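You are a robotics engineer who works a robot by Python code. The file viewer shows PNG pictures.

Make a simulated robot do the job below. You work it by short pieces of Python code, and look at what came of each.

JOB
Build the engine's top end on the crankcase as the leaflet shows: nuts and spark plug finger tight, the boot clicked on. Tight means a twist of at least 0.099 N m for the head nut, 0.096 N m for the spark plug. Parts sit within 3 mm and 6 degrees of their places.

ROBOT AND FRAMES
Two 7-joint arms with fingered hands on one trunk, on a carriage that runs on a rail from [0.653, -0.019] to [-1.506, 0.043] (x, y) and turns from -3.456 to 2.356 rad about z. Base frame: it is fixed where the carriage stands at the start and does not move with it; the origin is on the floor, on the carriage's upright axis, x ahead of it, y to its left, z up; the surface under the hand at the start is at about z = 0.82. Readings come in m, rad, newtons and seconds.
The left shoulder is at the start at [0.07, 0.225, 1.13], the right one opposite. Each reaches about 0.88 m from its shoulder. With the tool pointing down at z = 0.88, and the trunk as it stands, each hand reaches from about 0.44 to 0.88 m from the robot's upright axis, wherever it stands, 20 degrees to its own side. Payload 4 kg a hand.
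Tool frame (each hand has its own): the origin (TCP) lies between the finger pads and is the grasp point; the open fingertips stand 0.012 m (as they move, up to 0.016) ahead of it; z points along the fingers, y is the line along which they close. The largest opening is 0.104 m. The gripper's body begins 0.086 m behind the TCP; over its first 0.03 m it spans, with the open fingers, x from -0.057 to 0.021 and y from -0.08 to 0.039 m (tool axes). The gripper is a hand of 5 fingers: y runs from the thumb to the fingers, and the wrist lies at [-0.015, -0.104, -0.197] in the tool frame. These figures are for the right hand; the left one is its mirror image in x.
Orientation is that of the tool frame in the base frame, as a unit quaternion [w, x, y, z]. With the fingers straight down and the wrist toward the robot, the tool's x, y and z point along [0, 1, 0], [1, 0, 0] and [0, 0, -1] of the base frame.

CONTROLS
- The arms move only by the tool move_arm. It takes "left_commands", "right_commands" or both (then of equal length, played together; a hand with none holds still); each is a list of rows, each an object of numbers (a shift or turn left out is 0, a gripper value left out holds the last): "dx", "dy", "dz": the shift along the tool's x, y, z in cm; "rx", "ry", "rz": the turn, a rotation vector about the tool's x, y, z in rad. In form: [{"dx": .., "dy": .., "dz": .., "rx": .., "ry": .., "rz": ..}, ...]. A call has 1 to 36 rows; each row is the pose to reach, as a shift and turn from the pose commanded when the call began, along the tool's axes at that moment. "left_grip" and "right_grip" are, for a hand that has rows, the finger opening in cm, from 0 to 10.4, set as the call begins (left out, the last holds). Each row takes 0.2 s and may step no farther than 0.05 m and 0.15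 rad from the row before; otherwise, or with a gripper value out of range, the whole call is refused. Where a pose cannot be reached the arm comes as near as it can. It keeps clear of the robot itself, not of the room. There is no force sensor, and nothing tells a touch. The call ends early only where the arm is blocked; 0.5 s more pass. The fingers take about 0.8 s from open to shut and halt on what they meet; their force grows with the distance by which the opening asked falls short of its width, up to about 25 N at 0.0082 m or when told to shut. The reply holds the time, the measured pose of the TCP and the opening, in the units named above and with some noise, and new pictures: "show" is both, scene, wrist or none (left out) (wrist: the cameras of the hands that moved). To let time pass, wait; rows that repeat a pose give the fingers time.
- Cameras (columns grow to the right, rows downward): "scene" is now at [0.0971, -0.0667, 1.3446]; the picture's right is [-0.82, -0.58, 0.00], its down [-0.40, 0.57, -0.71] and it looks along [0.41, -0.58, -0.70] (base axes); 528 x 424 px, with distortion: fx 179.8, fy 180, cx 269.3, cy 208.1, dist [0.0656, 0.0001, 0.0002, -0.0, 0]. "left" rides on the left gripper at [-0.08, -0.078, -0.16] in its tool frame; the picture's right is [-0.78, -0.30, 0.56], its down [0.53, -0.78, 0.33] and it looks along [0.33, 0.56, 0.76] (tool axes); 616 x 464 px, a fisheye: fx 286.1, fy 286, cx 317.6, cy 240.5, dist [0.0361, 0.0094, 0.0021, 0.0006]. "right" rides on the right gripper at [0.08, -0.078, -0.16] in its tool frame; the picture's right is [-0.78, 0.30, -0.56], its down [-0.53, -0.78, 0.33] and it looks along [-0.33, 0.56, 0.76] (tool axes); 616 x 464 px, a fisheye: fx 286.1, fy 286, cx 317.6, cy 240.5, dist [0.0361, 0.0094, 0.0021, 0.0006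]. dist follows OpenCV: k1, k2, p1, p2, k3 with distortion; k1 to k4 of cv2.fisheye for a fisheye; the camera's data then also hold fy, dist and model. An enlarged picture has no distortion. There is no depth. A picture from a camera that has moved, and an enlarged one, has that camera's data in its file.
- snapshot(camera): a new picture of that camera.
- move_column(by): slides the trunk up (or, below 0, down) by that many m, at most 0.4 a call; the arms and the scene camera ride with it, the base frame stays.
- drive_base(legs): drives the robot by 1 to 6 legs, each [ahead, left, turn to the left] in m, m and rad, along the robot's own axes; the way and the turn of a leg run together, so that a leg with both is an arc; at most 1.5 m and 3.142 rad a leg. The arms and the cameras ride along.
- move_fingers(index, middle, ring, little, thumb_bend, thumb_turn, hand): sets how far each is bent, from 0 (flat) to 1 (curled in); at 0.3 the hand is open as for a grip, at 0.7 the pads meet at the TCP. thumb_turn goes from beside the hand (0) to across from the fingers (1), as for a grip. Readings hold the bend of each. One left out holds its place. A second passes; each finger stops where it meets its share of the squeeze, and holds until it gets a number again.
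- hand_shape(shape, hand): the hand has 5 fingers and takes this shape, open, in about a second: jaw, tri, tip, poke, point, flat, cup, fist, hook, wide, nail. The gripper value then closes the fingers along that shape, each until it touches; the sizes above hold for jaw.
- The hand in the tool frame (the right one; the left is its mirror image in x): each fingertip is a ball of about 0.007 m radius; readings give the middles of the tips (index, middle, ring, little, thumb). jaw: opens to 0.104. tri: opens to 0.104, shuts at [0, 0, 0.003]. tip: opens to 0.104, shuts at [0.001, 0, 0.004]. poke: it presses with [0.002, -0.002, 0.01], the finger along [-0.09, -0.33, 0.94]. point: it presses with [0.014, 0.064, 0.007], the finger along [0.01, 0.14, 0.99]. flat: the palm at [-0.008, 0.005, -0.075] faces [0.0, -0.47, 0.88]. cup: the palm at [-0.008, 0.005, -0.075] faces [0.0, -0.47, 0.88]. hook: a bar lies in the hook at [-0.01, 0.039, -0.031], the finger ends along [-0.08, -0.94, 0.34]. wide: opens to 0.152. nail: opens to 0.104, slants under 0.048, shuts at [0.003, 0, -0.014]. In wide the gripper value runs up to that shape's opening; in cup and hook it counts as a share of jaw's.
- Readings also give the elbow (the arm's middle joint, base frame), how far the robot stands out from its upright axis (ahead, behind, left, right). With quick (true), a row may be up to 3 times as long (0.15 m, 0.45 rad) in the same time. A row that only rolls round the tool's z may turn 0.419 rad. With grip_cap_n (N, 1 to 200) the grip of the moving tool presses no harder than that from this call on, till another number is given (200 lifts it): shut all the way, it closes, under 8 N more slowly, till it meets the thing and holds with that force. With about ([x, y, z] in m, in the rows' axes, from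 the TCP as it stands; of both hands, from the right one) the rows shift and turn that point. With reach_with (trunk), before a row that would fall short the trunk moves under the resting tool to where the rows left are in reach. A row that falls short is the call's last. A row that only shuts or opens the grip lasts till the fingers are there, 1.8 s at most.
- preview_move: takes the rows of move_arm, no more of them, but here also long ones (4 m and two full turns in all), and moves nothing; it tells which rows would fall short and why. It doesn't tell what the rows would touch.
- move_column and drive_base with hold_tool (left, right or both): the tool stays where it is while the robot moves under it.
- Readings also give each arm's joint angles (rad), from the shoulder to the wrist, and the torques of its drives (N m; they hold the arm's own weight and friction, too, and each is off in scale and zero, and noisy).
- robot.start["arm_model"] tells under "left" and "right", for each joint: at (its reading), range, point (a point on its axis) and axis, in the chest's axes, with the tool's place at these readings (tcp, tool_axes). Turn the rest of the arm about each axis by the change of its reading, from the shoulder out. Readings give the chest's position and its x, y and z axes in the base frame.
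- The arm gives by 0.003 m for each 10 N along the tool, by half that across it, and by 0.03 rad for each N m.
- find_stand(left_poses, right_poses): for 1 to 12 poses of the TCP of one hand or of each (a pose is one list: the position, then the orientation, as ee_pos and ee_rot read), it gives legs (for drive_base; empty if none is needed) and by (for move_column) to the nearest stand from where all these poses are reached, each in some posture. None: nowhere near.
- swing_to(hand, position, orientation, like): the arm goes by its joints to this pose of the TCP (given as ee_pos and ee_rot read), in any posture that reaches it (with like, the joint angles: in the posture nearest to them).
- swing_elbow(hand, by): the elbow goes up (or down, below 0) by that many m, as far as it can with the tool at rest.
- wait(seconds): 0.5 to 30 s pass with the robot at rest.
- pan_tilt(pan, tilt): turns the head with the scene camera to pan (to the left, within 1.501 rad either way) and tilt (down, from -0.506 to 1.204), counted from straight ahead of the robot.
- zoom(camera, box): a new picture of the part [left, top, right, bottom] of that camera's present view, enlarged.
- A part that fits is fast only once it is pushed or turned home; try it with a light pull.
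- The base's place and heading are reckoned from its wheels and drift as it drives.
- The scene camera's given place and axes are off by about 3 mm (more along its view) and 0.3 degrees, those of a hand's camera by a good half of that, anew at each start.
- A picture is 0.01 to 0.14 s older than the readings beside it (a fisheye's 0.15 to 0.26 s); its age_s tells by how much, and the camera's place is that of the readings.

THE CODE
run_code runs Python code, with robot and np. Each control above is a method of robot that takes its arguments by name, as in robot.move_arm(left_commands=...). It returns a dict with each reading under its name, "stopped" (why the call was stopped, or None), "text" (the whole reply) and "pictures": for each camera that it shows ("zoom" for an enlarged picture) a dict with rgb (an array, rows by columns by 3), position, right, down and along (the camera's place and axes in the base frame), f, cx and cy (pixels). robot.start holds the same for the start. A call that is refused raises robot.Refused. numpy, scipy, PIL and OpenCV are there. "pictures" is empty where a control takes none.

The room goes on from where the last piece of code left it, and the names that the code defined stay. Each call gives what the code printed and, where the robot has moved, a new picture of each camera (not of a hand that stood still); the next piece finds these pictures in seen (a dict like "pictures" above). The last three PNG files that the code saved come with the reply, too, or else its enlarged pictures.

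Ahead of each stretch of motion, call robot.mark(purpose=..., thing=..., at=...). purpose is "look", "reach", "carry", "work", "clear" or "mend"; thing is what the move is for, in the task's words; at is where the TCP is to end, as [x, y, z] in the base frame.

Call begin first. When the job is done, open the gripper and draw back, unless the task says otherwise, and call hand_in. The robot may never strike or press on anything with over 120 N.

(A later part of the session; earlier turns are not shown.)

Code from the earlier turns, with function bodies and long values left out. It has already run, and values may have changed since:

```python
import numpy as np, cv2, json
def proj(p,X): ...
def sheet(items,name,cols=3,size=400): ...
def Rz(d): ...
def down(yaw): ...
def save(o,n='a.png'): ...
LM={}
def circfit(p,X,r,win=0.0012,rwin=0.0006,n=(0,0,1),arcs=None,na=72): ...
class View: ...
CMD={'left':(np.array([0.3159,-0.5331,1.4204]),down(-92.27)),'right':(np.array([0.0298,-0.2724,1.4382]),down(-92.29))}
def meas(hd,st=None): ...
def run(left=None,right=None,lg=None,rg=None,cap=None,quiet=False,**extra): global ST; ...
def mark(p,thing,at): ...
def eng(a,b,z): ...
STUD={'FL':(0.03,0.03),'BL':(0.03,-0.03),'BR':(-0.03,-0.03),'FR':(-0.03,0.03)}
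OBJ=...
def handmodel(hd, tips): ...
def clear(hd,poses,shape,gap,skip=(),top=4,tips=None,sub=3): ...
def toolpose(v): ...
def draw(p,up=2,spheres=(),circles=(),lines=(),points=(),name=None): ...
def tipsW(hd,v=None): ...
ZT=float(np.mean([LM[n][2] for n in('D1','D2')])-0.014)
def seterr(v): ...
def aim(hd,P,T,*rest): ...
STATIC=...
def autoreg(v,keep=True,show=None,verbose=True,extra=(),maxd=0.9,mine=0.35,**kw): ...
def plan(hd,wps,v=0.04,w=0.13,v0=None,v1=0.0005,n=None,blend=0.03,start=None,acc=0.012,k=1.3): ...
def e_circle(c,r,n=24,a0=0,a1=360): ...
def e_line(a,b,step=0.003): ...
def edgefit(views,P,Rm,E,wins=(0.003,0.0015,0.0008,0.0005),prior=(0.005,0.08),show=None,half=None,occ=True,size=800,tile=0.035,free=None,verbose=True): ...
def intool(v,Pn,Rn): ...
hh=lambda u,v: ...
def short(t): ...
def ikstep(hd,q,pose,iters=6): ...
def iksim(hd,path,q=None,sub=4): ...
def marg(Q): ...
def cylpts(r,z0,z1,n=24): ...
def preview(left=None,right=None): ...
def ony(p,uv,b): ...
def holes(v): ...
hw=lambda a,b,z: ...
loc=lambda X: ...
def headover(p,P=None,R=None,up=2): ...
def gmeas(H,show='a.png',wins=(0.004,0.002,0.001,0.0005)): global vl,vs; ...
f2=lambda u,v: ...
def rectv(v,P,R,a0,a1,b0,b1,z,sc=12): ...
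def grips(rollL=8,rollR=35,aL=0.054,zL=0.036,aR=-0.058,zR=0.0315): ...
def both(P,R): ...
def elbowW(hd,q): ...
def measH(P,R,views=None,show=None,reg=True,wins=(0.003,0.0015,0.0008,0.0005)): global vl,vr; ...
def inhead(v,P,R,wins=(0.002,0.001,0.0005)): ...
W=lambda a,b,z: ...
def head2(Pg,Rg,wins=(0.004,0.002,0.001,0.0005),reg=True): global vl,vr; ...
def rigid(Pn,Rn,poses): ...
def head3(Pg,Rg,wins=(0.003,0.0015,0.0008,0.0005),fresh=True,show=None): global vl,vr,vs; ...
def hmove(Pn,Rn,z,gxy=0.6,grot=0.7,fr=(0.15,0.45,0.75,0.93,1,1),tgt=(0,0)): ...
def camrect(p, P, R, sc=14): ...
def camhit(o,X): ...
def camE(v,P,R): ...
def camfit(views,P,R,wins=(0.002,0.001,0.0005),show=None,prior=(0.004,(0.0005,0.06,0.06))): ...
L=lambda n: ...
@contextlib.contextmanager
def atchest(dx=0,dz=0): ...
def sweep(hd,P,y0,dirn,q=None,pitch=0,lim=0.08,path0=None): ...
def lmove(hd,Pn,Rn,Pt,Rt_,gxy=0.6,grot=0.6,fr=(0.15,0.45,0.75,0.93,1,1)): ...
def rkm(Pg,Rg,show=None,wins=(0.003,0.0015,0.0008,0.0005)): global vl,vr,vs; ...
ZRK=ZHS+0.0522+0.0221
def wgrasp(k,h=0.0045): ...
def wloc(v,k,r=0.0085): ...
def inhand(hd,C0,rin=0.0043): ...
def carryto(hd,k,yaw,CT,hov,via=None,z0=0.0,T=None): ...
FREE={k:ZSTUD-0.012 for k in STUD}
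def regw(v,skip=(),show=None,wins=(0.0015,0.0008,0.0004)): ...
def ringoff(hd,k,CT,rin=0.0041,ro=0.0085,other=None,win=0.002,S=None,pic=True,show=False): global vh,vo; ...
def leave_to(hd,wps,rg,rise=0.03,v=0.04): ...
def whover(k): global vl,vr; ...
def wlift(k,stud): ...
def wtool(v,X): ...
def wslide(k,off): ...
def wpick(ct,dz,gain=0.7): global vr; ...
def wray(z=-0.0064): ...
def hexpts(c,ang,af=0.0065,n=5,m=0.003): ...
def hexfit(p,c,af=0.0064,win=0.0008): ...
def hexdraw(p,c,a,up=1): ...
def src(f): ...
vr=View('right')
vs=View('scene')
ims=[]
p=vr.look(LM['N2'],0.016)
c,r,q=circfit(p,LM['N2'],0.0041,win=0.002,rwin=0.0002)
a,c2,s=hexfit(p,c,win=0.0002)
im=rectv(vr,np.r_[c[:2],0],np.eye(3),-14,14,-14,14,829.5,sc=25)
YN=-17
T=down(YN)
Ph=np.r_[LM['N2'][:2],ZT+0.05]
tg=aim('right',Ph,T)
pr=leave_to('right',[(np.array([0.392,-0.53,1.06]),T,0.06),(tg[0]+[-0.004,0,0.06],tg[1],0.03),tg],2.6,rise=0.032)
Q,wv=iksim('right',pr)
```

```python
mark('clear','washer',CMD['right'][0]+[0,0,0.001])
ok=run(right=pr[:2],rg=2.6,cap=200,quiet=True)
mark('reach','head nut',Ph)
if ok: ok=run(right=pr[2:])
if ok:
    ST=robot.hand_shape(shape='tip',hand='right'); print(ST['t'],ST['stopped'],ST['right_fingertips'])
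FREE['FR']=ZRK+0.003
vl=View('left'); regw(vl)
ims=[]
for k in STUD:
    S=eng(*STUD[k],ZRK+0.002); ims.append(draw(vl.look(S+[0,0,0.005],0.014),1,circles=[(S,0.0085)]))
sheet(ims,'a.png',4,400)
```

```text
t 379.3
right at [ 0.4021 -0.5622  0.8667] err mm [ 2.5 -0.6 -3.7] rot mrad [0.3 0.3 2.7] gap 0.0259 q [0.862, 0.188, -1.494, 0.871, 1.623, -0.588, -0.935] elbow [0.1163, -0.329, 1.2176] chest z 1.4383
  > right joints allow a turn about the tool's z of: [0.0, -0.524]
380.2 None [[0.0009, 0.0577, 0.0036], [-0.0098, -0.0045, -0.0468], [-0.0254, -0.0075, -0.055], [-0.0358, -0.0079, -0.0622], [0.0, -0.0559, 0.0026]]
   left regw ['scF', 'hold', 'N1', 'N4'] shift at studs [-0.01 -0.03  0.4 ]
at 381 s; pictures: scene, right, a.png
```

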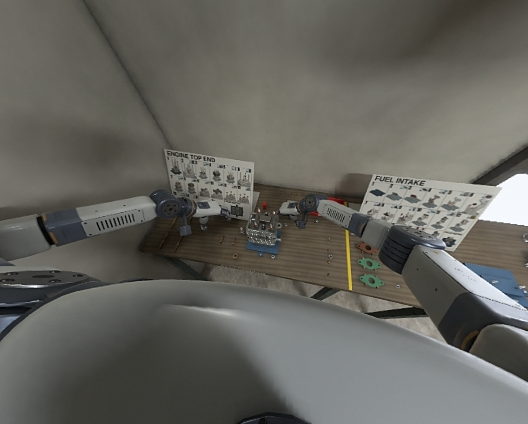

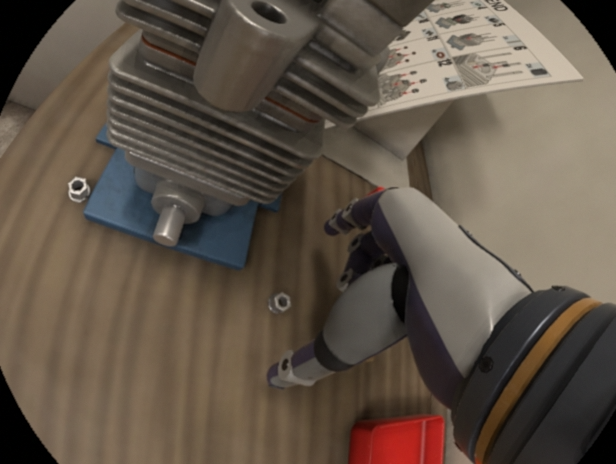

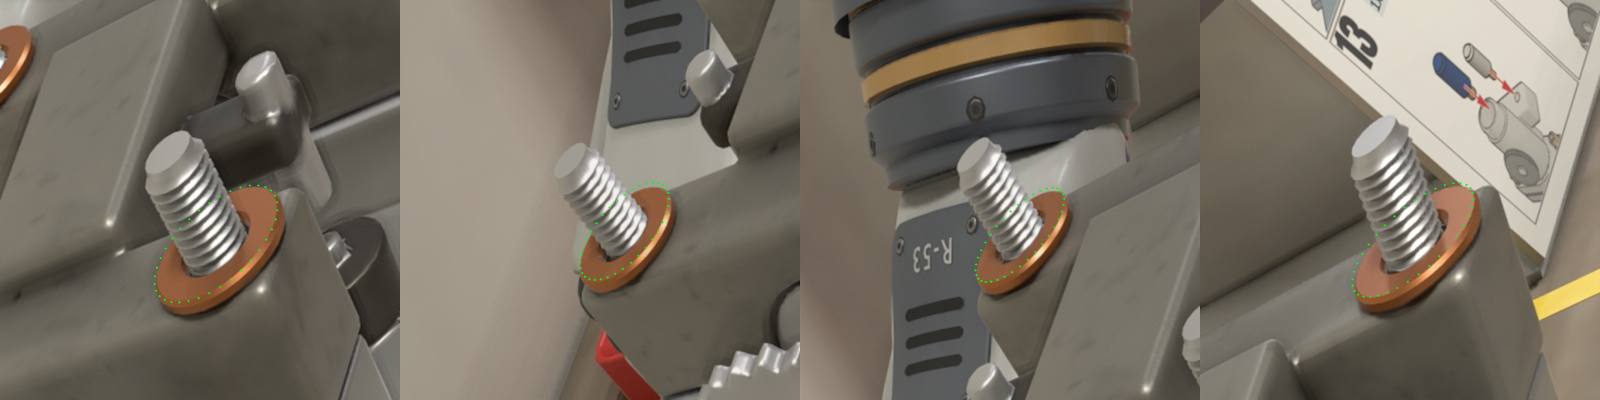

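```python
def nutfit(v,C,win=0.003,name=None):
    p=v.look(C,0.016); c,r,q=circfit(p,C,0.0043,win=win,rwin=0.0002); a,c2,s=hexfit(p,c,win=0.0004)
    im=hexdraw(p,c2,a)
    for u,w in proj(p,c+r*np.c_[np.cos(np.arange(24)*np.pi/12),np.sin(np.arange(24)*np.pi/12),np.zeros(24)]): cv2.circle(im,(int(round(u)),int(round(w))),1,(0,255,0),-1)
    if name: save(im,name)
    return (c+c2)/2,a,s,im
vr=View('right'); vs=View('scene')
autoreg(vs,keep=False,win=.004,mine=.3)
autoreg(vr,keep=False,win=.004,mine=.3)
P,T=seterr(vr)
c,a,s,im=nutfit(vr,LM['N2']); print(c,a,s,'in tool',np.round(T.T@(c-P)*1000,2))
c_,a_,s_,im2=nutfit(vs,LM['N2']); print(c_,a_,s_)
sheet([im,im2],'a.png',2,600)
```

```text
scene reg [ 0.06  0.   -0.02  0.02 -0.13 -0.08] {'scF': 0.04, 'hold': 0.05, 'N1': 0.07, 'N4': 0.03}
right reg [ 0.24  0.32  1.92 -0.45 -0.02  3.96] {'N1': 0.13, 'N2': 0.14}
right true [ 0.4022 -0.5621  0.8703] err mm [ 2.57 -0.46 -0.11] rot [-2.3  2.4  5.5]
[ 0.4006 -0.5614  0.8295] 43.5 0.56924003 in tool [ 0.41 -1.92 40.73]
[ 0.3999 -0.5588  0.8295] 43.5 0.49039772
at 384 s; pictures: a.png
```

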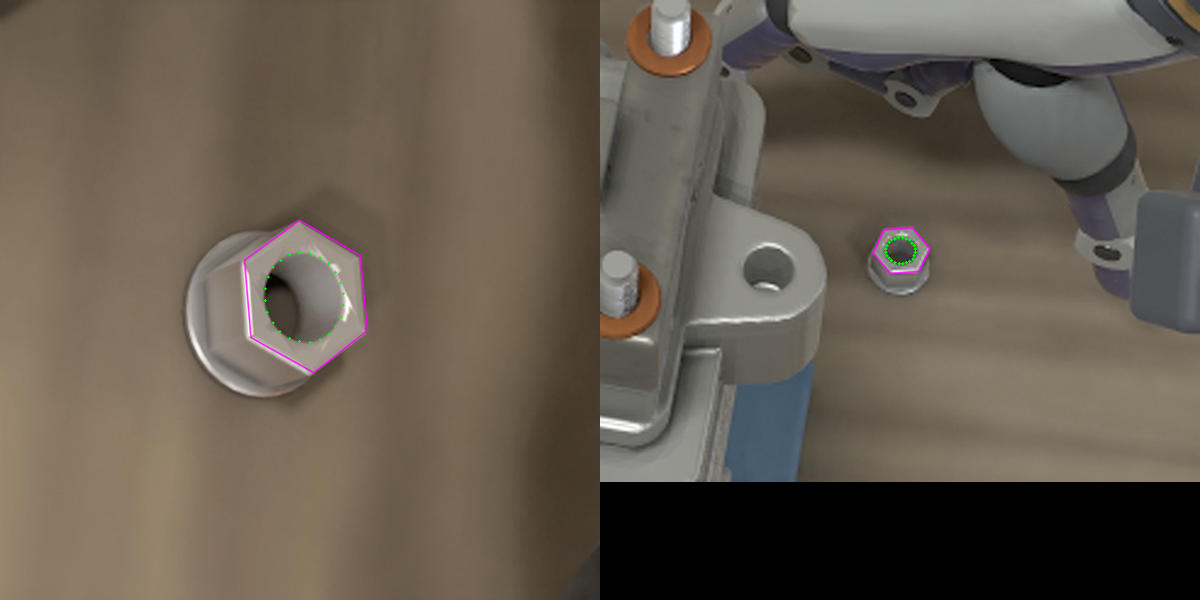

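```python
LM['N2']=np.array([0.3999,-0.5589,0.8295])
vr=View('right'); autoreg(vr,keep=False,win=.004,mine=.3)
P,T=seterr(vr)
c,a,s,im=nutfit(vr,LM['N2']); print(c,a,s,'in tool',np.round(T.T@(c-P)*1000,2))
v0=View('right'); P0_,T0_=toolpose(v0); c0,a0,s0,_=nutfit(v0,LM['N2']); print('unregistered',P0_,c0,np.round(T0_.T@(c0-P0_)*1000,2))
print(meas('right')[0],CMD['right'][0])
```

```text
right reg [ 0.74  1.41 -0.41  0.49 -0.16 -0.55] {'N1': 0.06, 'N2': 0.06}
right true [ 0.4022 -0.5611  0.8678] err mm [ 2.64  0.53 -2.53] rot [-1.4  2.3  1. ]
[ 0.4    -0.559   0.8295] 42.0 0.64161724 in tool [ 1.47 -3.03 38.32]
unregistered [ 0.4015 -0.5627  0.8683] [ 0.3993 -0.5607  0.8295] [ 1.36 -2.91 38.78]
[ 0.402  -0.5623  0.8668] [ 0.3996 -0.5616  0.8704]
at 387 s; pictures: 4905_zoom.png, 4906_zoom.png, 4908_zoom.png
```

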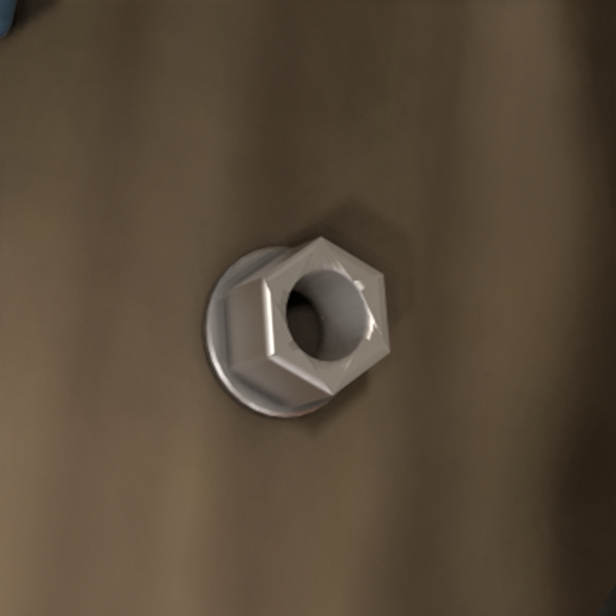

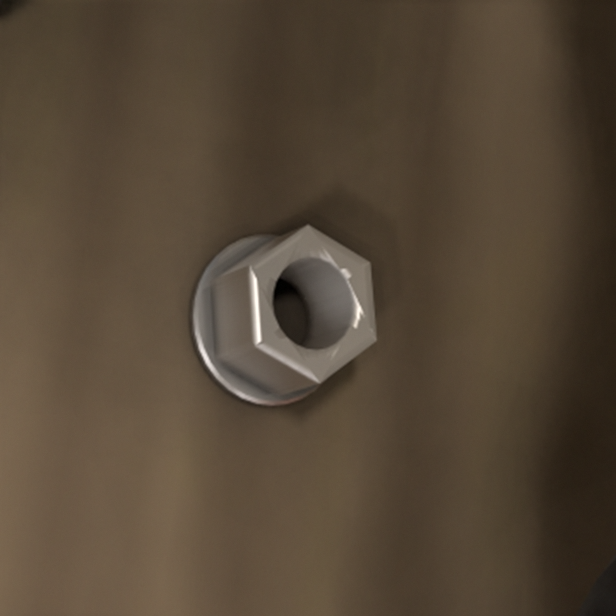

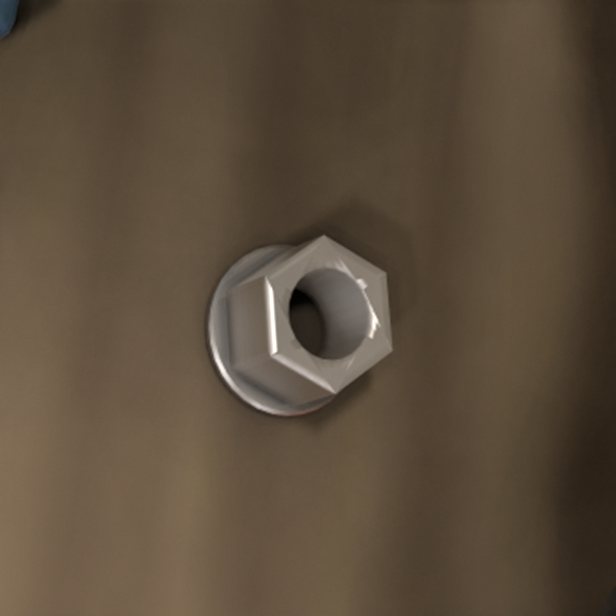

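```python
YN=-17.5; T=down(YN); CN=np.array([0.0005,0,0.0010])
tg=aim('right',LM['N2']-T@CN,T)
mark('reach','head nut',LM['N2']-T@CN)
pr=plan('right',[(tg[0]+[0,0,0.015],tg[1],0.01),tg],v=0.02,v0=0.006); pr+=[pr[-1]]
print(len(pr))
run(right=pr,rg=2.4)
v0=View('right'); P0_,T0_=toolpose(v0); c0,a0,s0,im=nutfit(v0,P0_+T0_@CN*1+[0,0,0]); print(P0_,a0,np.round(T0_.T@(c0-P0_)*1000,2),ST['right_fingertips'])
vs=View('scene'); autoreg(vs,keep=False,win=.004,mine=.3)
sheet([im,draw(vs.look(LM['N2'],0.03),1,spheres=[(x,0.007) for x in tipsW('right')[[0,4]]])],'a.png',2,700)
```

```text
6
t 388.8
right at [ 0.4    -0.5591  0.83  ] err mm [ 2.9  0.8 -3. ] rot mrad [-1.8 -0.5  2.7] gap 0.0223 q [0.798, 0.103, -1.419, 0.679, 1.686, -0.588, -1.126] elbow [0.1499, -0.3177, 1.204] chest z 1.4383
  > right joints allow a turn about the tool's z of: [0.175, -0.175]
[ 0.3977 -0.5601  0.8305] 46.5 [ 0.98 -1.93  1.  ] [[0.0023, 0.0082, 0.0009], [-0.0082, -0.0025, -0.052], [-0.0249, -0.0068, -0.0588], [-0.0363, -0.0078, -0.0646], [-0.0002, -0.0158, 0.0005]]
scene reg [ 0.01 -0.21 -0.19 -0.1  -0.13 -0.14] {'scF': 0.03, 'hold': 0.04, 'N1': 0.08, 'N4': 0.07}
at 389 s; pictures: scene, right, a.png
```

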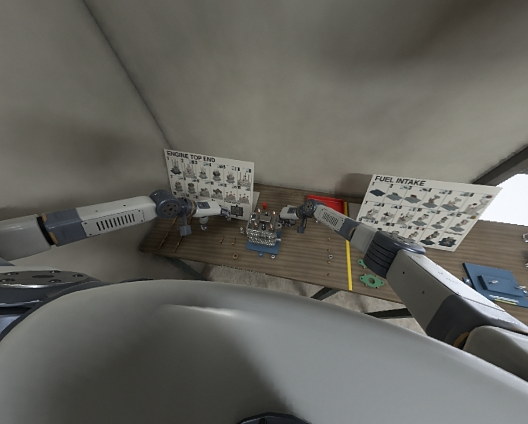

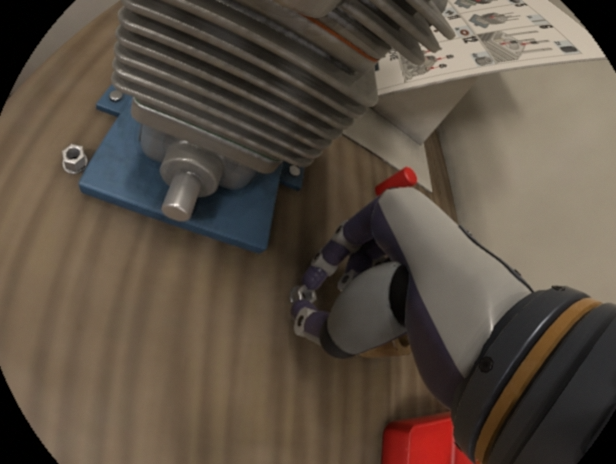

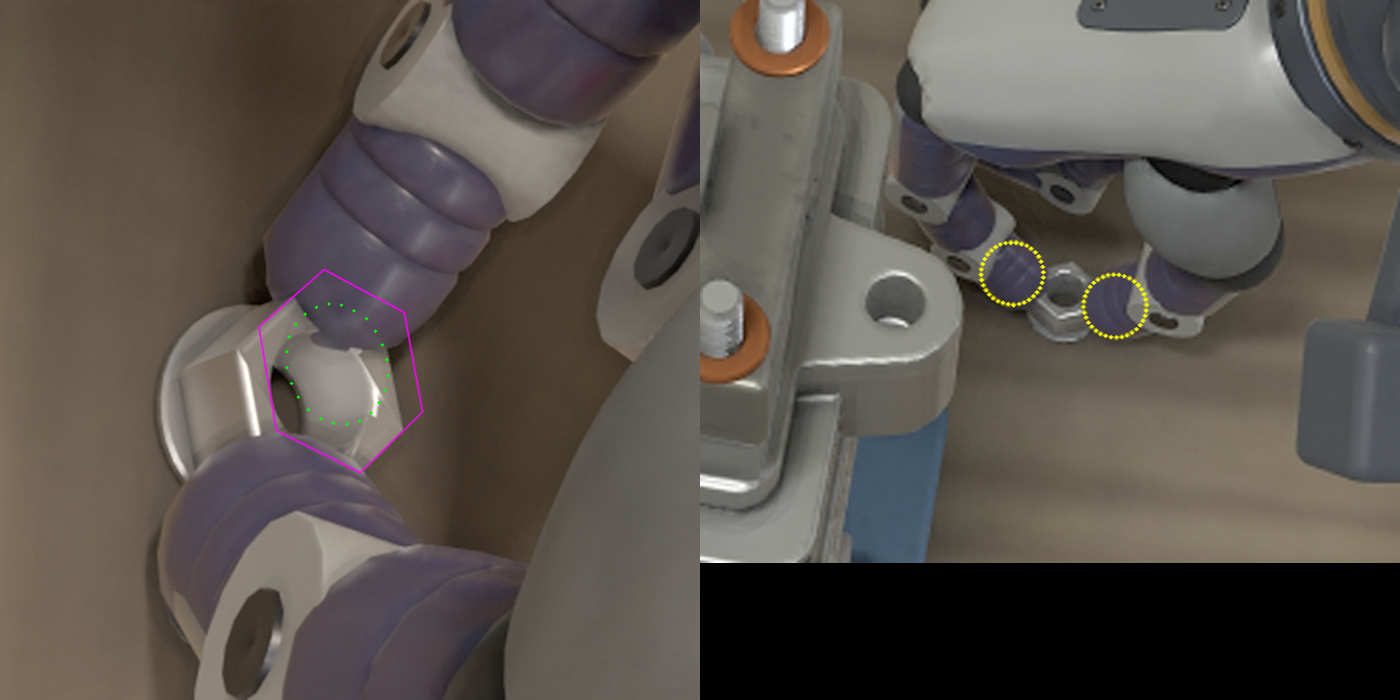

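```python
r=robot.snapshot(camera='right'); print([k for k in r.keys()]); print(r['text'])
print(ST['text'])
v0=View('right'); P0_,T0_=toolpose(v0); p=v0.look(P0_,0.035); 
im=draw(p,1,spheres=[(x,0.007) for x in tipsW('right',v0)[[0,4]]])
vs=View('scene'); autoreg(vs,keep=False,win=.004,mine=.3)
sheet([im,draw(vs.look(LM['N2'],0.02),1,circles=[(LM['N2'],0.0043)])],'a.png',2,800)
```

```text
['stopped', 'text', 'taken', 'pictures']
taken
t: 388.8
left_ee_pos: [0.6818, -0.4403, 0.9867]
left_ee_rot: [0.001, 0.906, -0.423, 0.003]
left_finger_gap: 0.0817
left_shape: tri
left_bend: [0.39, 0.39, 0.95, 0.96, 0.39, 0.98]
left_fingertips: [[-0.0088, 0.0486, 0.004], [0.0089, 0.0481, 0.0033], [0.0245, -0.0067, -0.0557], [0.0357, -0.0077, -0.062], [0.0005, -0.048, 0.0033]]
left_joint angles: [0.34, 1.258, -0.967, 1.908, 1.264, -0.51, -0.337]
left_joint torques: [6.42, 15.54, 5.67, 3.55, 0.33, 0.9, -0.04]
left_elbow: [0.9389, -0.1538, 1.3305]
right_ee_pos: [0.4, -0.5591, 0.83]
right_ee_rot: [0.001, 0.806, 0.592, 0.001]
right_finger_gap: 0.0223
right_shape: tip
right_bend: [0.71, 0.96, 0.98, 0.99, 0.6, 1.0]
right_fingertips: [[0.0023, 0.0082, 0.0009], [-0.0082, -0.0025, -0.052], [-0.0249, -0.0068, -0.0588], [-0.0363, -0.0078, -0.0646], [-0.0002, -0.0158, 0.0005]]
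right_joint angles: [0.798, 0.103, -1.419, 0.679, 1.686, -0.588, -1.126]
right_joint torques: [17.07, -2.78, 2.47, 2.48, 0.32, 0.27, -0.01]
right_elbow: [0.1499, -0.3177, 1.204]
right joints allow a turn about the tool's z of: [0.175, -0.175]
trunk travel left (down, up): [-0.933, 0.007]
robot x, y, heading: [0.4042, -0.0133, -1.607]
stands out: [0.614, 0.228, 0.617, 2.128]
chest position: [0.4003, -0.0109, 1.4383]
chest axes: [[-0.0387, -0.9993, 0.0003], [0.9993, -0.0387, -0.0001], [0.0001, 0.0003, 1.0]]
head pan, tilt: [0.201, 1.002]
scene reg [ 0.01 -0.21 -0.18 -0.1  -0.13 -0.14] {'scF': 0.03, 'hold': 0.04, 'N1': 0.08, 'N4': 0.07}
at 389 s; pictures: a.png
```

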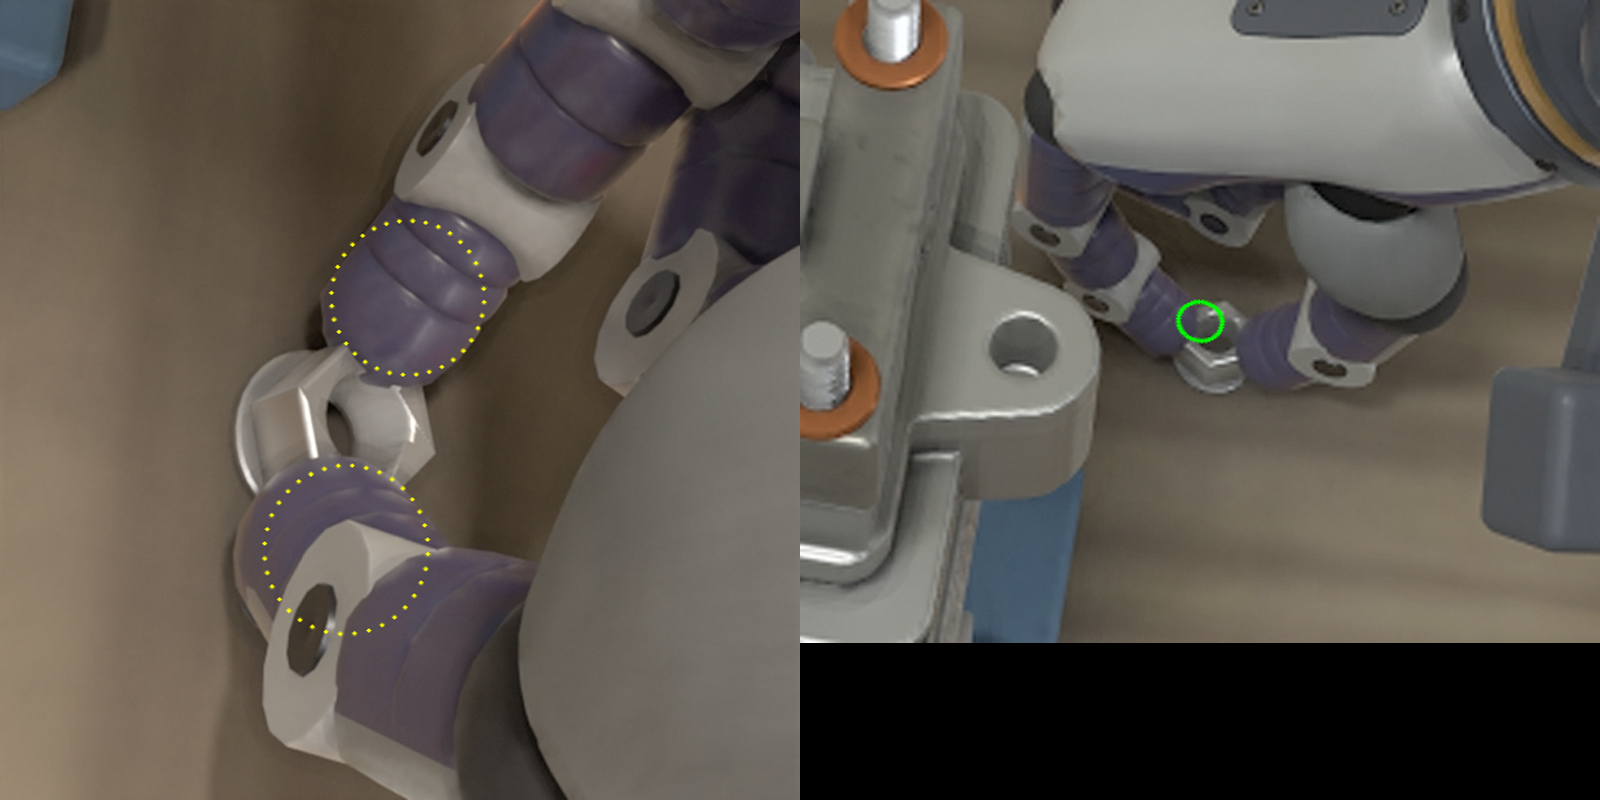

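```python
for g in (0,1.3,2.4,4,6):
    try:
        t=robot.preview_move(right_commands=[dict(dz=-1.0)],right_grip=g)['text']; print(g,t)
    except Exception as e: print(g,e)
print(tipsW('right'))
print(open('printed.txt').read()[:300])
```

```text
0 every row is in reach
right fingertips at the last pose, as now bent (base frame): [[0.407, -0.56, 0.839], [0.393, -0.567, 0.892], [0.385, -0.581, 0.899], [0.38, -0.591, 0.905], [0.385, -0.555, 0.839]]
1.3 every row is in reach
right fingertips at the last pose, as now bent (base frame): [[0.407, -0.56, 0.839], [0.393, -0.567, 0.892], [0.385, -0.581, 0.899], [0.38, -0.591, 0.905], [0.385, -0.555, 0.839]]
2.4 every row is in reach
right fingertips at the last pose, as now bent (base frame): [[0.407, -0.56, 0.839], [0.393, -0.567, 0.892], [0.385, -0.581, 0.899], [0.38, -0.591, 0.905], [0.385, -0.555, 0.839]]
4 every row is in reach
right fingertips at the last pose, as now bent (base frame): [[0.407, -0.56, 0.839], [0.393, -0.567, 0.892], [0.385, -0.581, 0.899], [0.38, -0.591, 0.905], [0.385, -0.555, 0.839]]
6 every row is in reach
right fingertips at the last pose, as now bent (base frame): [[0.407, -0.56, 0.839], [0.393, -0.567, 0.892], [0.385, -0.581, 0.899], [0.38, -0.591, 0.905], [0.385, -0.555, 0.839]]
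[[ 0.4085 -0.5594  0.8291]
 [ 0.395  -0.5662  0.882 ]
 [ 0.3859 -0.5808  0.8888]
 [ 0.3815 -0.5914  0.8946]
 [ 0.3849 -0.5546  0.8295]]
at 389 s; pictures: scene
```

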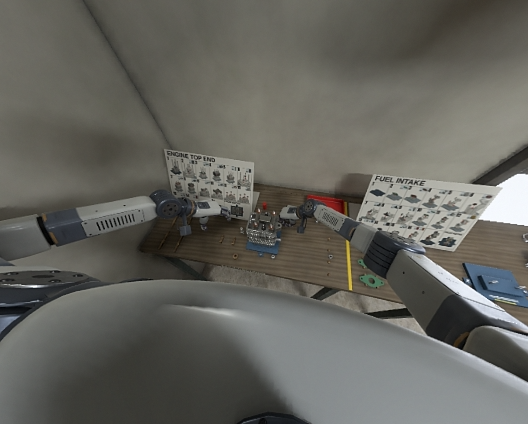

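```python
def scan(o,name,d=0):
    if isinstance(o,dict):
        if 'right_shape' in o:
            for hd in('left','right'):
                print(name,hd,o.get('t'),o[hd+'_shape'],o[hd+'_finger_gap'],o[hd+'_bend'],[o[hd+'_fingertips'][i] for i in(0,4)])
        elif d<2:
            for k,v in list(o.items())[:30]: scan(v,name+'.'+str(k),d+1)
    elif isinstance(o,(list,tuple)) and d<2:
        for k,v in enumerate(o[:30]): scan(v,name+'[%d]'%k,d+1)
for n,o in list(globals().items()):
    if not n.startswith('_'): scan(o,n)
print(open('now.json').read()[:1500])
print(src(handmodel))
```

```text
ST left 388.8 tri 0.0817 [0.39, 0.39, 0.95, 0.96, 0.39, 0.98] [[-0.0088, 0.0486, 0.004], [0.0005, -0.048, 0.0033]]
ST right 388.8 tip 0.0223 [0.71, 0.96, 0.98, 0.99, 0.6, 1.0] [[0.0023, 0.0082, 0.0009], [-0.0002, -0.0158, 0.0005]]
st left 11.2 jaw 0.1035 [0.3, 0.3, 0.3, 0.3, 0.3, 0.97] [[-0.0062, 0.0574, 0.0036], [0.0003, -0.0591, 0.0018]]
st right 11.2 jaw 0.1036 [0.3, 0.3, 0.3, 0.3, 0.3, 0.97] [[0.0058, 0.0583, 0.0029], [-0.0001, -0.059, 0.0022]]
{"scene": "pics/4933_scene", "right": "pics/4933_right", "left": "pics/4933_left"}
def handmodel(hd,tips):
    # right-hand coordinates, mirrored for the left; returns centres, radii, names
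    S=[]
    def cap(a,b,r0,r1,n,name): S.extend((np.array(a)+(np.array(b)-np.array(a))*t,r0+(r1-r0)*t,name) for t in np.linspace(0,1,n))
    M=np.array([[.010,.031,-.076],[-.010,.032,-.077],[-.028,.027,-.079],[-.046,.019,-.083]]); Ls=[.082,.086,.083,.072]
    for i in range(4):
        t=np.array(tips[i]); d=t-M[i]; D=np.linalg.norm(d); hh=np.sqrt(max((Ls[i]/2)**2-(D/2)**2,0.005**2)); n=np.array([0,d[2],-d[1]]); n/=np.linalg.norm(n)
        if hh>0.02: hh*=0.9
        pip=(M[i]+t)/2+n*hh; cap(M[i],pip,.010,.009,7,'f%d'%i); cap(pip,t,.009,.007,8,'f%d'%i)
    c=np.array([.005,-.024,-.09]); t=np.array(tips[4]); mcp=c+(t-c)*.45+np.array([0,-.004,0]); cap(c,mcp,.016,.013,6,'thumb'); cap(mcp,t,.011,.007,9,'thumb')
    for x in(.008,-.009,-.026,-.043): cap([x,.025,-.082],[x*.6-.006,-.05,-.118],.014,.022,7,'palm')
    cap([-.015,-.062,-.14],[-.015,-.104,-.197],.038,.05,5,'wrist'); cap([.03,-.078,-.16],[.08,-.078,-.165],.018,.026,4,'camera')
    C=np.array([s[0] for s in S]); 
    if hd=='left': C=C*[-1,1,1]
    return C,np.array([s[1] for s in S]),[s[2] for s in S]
at 389 s; pictures: none, as the robot has not moved
```

```python
P,T=CMD['right']
mark('reach','head nut',P+[0,0,0.0025])
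run(right=[(P+[0,0,d],T) for d in (0.0005,0.0015,0.0025,0.0025)],rg=0,cap=10)
print(ST['right_fingertips'],ST['right_bend'])
v0=View('right'); P0_,T0_=toolpose(v0); p=v0.look(P0_,0.025); 
im=draw(p,1,spheres=[(x,0.007) for x in tipsW('right',v0)[[0,4]]])
vs=View('scene'); autoreg(vs,keep=False,win=.004,mine=.3)
sheet([im,draw(vs.look(LM['N2'],0.02),1,circles=[(LM['N2'],0.0043)])],'a.png',2,800)
for k in ('railL','railR','bridge','adjust'): o=OBJ[k]; print(k,loc(o[1]),o[3])
```

```text
t 390.2
right at [ 0.3997 -0.5599  0.8332] err mm [ 2.6  0.  -2.3] rot mrad [-1.8 -0.5  2.7] gap 0.0134 q [0.799, 0.113, -1.426, 0.7, 1.676, -0.585, -1.105] elbow [0.1436, -0.318, 1.2034] chest z 1.4383
  > right joints allow a turn about the tool's z of: [0.175, -0.349]
[[0.0009, 0.008, 0.003], [-0.009, -0.0014, -0.0584], [-0.0252, -0.0038, -0.0661], [-0.037, -0.006, -0.0699], [0.0009, -0.0166, 0.0028]] [0.7, 1.0, 1.0, 1.0, 0.62, 1.0]
scene reg [ 0.05 -0.03 -0.05  0.01 -0.13 -0.07] {'scF': 0.05, 'hold': 0.06, 'N1': 0.09, 'N4': 0.04}
railL [29.6  0.9 63.3] [0.0087 0.039  0.011 ]
railR [-30.4   0.7  63.3] [0.0087 0.039  0.011 ]
bridge [-0.4  0.8 71.3] [0.023 0.013 0.007]
adjust [-0.4  0.8 71.3] [0.004 0.031 0.007]
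at 390 s; pictures: scene, right, a.png
```

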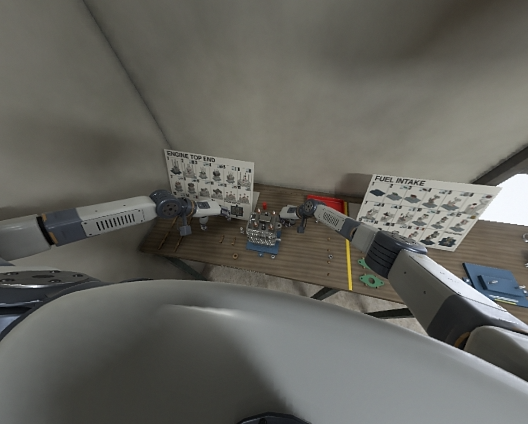

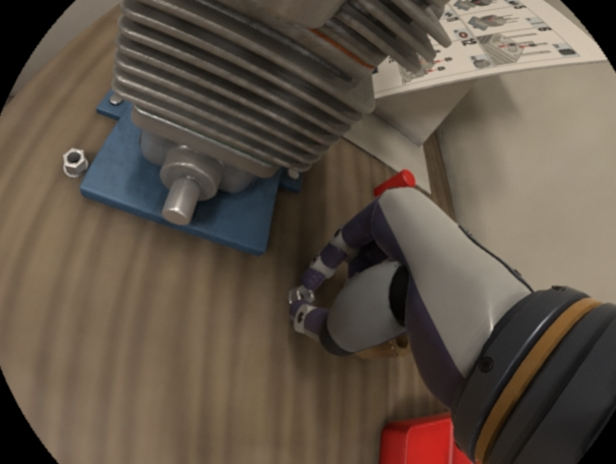

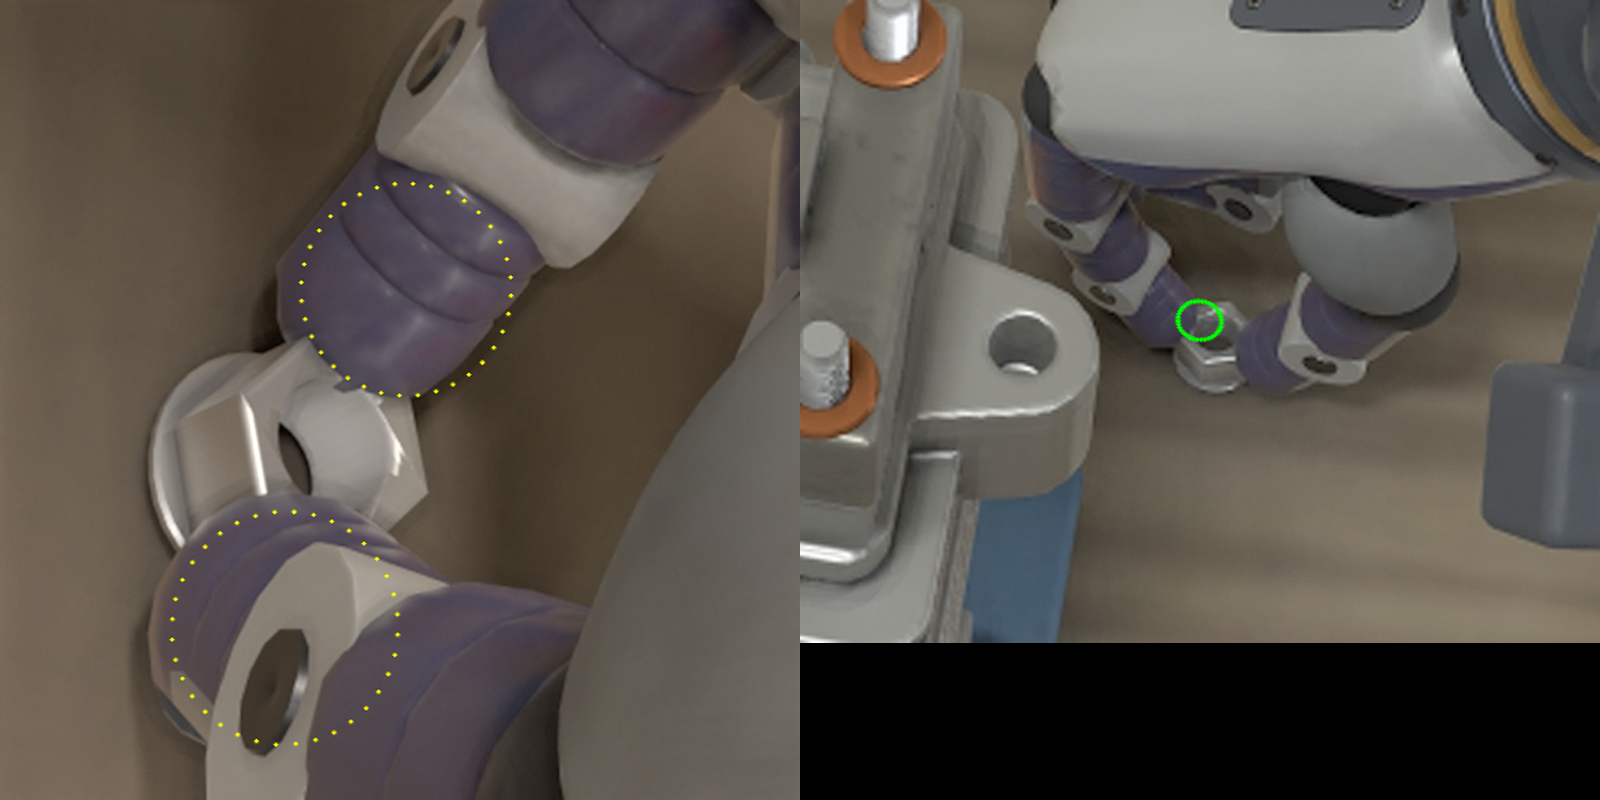

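```python
for n in ('N2',):
    STATIC.remove(n); OBJ.pop(n)
P,T=CMD['right']
mark('carry','head nut',P+[0,0,0.02])
run(right=[(P+[0,0,d],T) for d in (0.003,0.009,0.016,0.02)])
print(ST['right_fingertips'],ST['right_bend'])
def e_nut(hex_=True,fl=True):
    # nut frame: origin at the middle of its underside, z up, x along a flat's normal
    E=[]; H=0.0104
    V=[np.array([0.0075*np.cos(np.radians(30+60*k)),0.0075*np.sin(np.radians(30+60*k)),H-0.0003]) for k in range(7)]
    for k in range(6): E+=e_line(V[k],V[k+1],0.0008)
    E+=e_circle(np.array([0,0,H]),0.0043,24)
    return E
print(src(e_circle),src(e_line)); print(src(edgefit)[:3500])
v0=View('right'); P0_,T0_=toolpose(v0); p=v0.look(P0_+T0_@[0,-0.004,0.006],0.015); 
vs=View('scene'); autoreg(vs,keep=False,win=.004,mine=.3)
sheet([draw(p,1),draw(vs.look(P0_+T0_@[0,-0.004,0.006],0.02),1)],'a.png',2,800)
```

```text
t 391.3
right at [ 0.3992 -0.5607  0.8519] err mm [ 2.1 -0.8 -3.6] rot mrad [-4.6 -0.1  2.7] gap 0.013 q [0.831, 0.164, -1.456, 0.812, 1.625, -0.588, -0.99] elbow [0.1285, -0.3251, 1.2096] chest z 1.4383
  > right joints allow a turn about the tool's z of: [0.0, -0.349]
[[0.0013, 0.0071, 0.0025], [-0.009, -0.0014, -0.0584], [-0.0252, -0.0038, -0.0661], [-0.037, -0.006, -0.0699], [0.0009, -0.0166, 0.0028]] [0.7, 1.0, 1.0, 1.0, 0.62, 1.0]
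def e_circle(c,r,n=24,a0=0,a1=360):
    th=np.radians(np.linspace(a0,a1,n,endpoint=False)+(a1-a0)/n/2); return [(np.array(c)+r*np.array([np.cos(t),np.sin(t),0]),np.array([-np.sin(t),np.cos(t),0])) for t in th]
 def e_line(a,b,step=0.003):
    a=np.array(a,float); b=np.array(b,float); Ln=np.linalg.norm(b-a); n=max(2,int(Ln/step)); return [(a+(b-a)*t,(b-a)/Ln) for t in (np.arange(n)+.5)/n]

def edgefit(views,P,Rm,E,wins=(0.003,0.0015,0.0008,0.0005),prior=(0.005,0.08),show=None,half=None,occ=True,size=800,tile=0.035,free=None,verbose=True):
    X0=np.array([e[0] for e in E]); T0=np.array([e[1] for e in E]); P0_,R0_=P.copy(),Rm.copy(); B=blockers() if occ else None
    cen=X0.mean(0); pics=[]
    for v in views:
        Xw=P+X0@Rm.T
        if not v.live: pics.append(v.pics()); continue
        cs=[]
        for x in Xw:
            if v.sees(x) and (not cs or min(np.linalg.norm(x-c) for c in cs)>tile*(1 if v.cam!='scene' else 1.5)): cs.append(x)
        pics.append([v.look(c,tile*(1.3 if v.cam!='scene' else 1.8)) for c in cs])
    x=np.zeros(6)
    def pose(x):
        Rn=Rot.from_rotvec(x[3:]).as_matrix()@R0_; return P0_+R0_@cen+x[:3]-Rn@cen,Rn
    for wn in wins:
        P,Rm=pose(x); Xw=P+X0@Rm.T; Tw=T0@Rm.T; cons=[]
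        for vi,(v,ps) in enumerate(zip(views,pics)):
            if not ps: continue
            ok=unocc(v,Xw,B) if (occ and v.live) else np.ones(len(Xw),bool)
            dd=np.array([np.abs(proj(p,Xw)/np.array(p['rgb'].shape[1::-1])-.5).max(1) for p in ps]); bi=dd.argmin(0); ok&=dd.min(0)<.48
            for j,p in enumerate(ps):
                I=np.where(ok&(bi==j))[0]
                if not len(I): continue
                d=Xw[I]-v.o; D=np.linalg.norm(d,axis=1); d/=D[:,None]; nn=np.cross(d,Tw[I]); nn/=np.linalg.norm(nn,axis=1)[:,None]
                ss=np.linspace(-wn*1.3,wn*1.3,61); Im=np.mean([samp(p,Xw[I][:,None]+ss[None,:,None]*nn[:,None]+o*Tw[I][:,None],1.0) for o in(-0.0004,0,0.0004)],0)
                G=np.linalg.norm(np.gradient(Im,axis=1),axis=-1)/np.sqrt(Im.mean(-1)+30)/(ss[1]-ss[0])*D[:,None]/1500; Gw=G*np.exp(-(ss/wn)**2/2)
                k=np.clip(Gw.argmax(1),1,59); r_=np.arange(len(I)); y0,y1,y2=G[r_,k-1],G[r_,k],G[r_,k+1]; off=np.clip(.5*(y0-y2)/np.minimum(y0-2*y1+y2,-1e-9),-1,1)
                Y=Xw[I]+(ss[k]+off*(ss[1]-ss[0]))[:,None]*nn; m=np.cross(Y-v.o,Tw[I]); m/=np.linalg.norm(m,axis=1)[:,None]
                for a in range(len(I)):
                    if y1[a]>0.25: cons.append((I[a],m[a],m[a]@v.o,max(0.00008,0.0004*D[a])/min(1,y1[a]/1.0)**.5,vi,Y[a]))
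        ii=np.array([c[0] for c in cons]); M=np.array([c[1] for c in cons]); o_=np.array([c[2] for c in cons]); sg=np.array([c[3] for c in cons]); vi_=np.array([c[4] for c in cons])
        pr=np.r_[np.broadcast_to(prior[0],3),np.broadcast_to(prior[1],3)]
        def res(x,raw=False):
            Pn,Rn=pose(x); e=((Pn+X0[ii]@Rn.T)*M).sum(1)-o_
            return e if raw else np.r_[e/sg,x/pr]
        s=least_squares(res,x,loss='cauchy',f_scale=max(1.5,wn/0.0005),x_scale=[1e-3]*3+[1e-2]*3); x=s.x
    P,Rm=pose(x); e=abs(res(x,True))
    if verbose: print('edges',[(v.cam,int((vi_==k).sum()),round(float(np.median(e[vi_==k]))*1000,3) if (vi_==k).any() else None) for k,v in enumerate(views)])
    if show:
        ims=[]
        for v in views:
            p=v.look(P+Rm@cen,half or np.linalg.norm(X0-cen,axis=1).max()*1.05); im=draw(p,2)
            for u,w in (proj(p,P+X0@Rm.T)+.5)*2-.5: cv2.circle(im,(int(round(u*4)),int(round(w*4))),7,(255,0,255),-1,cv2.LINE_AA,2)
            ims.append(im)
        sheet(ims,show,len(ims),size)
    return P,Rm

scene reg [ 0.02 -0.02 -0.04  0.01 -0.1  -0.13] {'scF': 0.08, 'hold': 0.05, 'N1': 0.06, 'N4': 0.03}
at 391 s; pictures: scene, right, a.png
```

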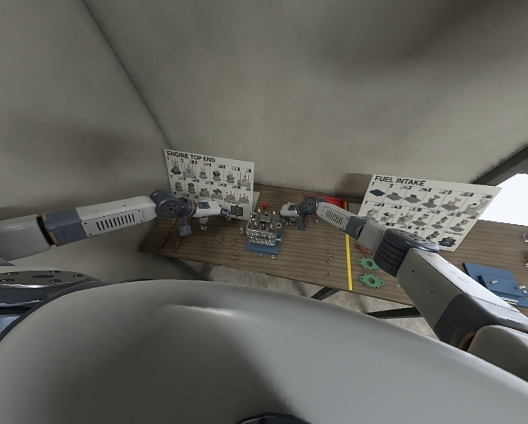

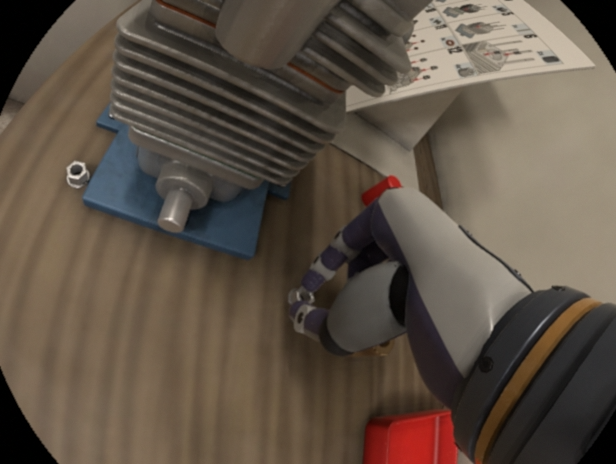

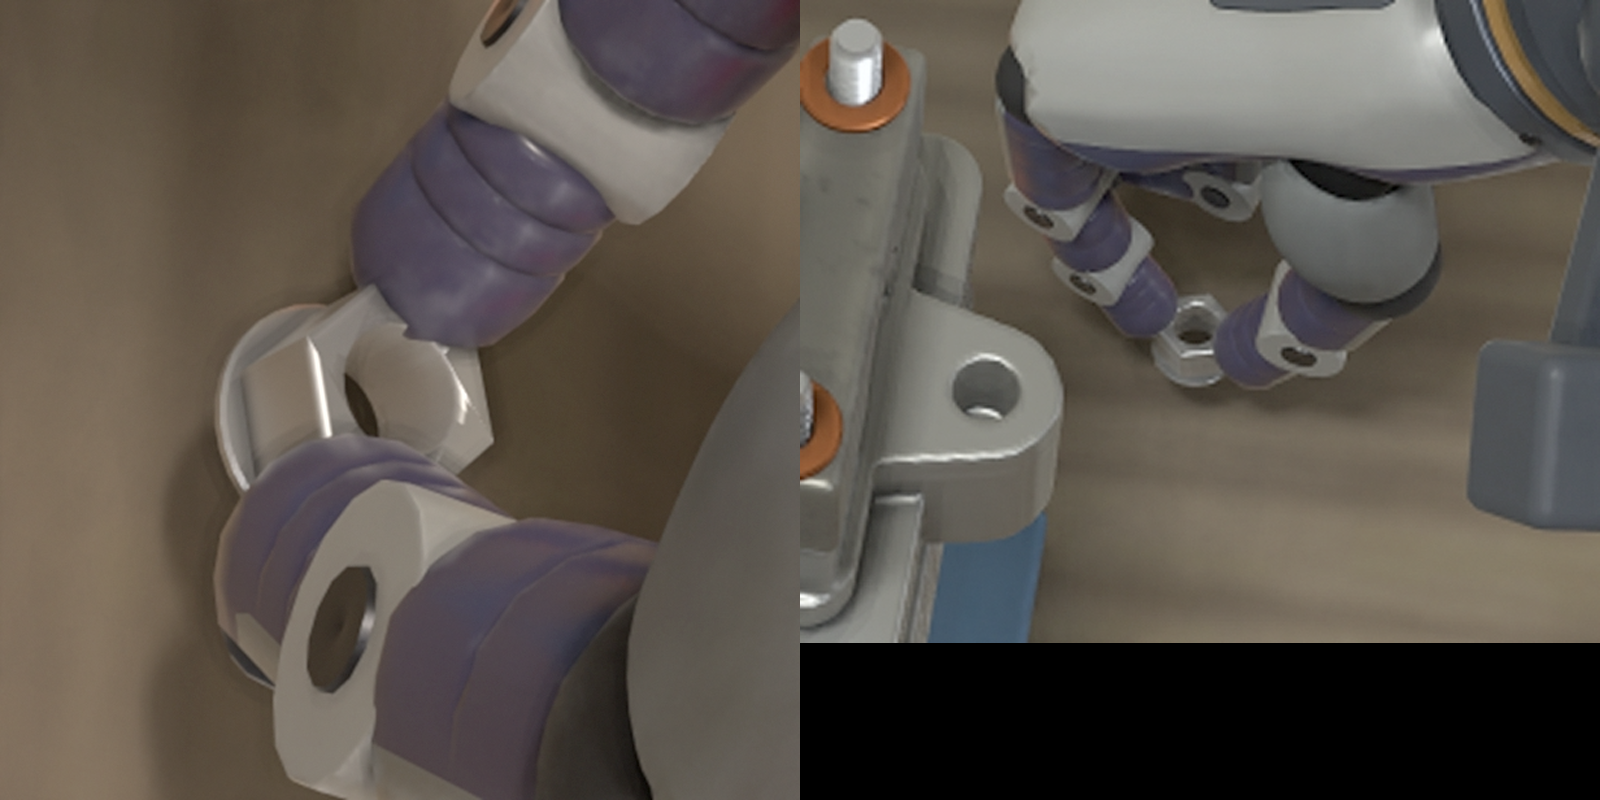

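```python
HN=0.0104
def e_nut(v,P,R,held=True):
    # nut frame: origin at the middle of its underside, z up, x along a flat's normal (the pinch line when held)
    E=[]; c=R.T@(v.o-P); ca=np.degrees(np.arctan2(c[1],c[0])); rr=0.00745
    V=[np.array([rr*np.cos(np.radians(30+60*k)),rr*np.sin(np.radians(30+60*k)),HN-0.0002]) for k in range(7)]
    for k in range(6): E+=e_line(V[k]*.88+V[k+1]*.12,V[k]*.12+V[k+1]*.88,0.0007)
    E+=e_circle(np.array([0,0,HN]),0.0043,30)
    E+=e_circle(np.array([0,0,0.0002]),0.008,24,ca-80,ca+80)
    for k in range(6):
        if np.cos(np.radians(30+60*k-ca))>-0.1: E+=e_line(V[k]*[1,1,0]+[0,0,0.003],V[k]-[0,0,0.001],0.0008)
    if held:
        out=[]
        for x,t in E:
            d=c-x; d/=np.linalg.norm(d); ok=True
            for s in(-1,1):
                for b,r in((np.array([s*0.0115,0,0.009]),0.0082),(np.array([s*0.016,0,0.015]),0.0095),(np.array([s*0.022,0,0.023]),0.010)):
                    u=b-x; tt=max(0,u@d)
                    if np.linalg.norm(u-tt*d)<r: ok=False
            if ok: out.append((x,t))
        E=out
    return E
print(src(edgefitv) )
vr=View('right'); P0_,T0_=toolpose(vr)
Pn=P0_+T0_@[0.001,-0.0045,0.0135]; Rn=Rz(YN)
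Pn,Rn=edgefitv([vr],Pn,Rn,lambda v,P,R:e_nut(v,P,R),wins=(0.0015,0.001,0.0005,0.0003),prior=(0.002,0.15),occ=False,show='a.png',half=0.014,tile=0.012)
HNUT=intool(vr,Pn,Rn)
```

```text
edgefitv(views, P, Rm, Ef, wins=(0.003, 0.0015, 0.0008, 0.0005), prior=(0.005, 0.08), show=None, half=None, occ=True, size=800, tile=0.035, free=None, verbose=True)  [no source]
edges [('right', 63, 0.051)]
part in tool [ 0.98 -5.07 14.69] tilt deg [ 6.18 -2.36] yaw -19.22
at 391 s; pictures: a.png
```

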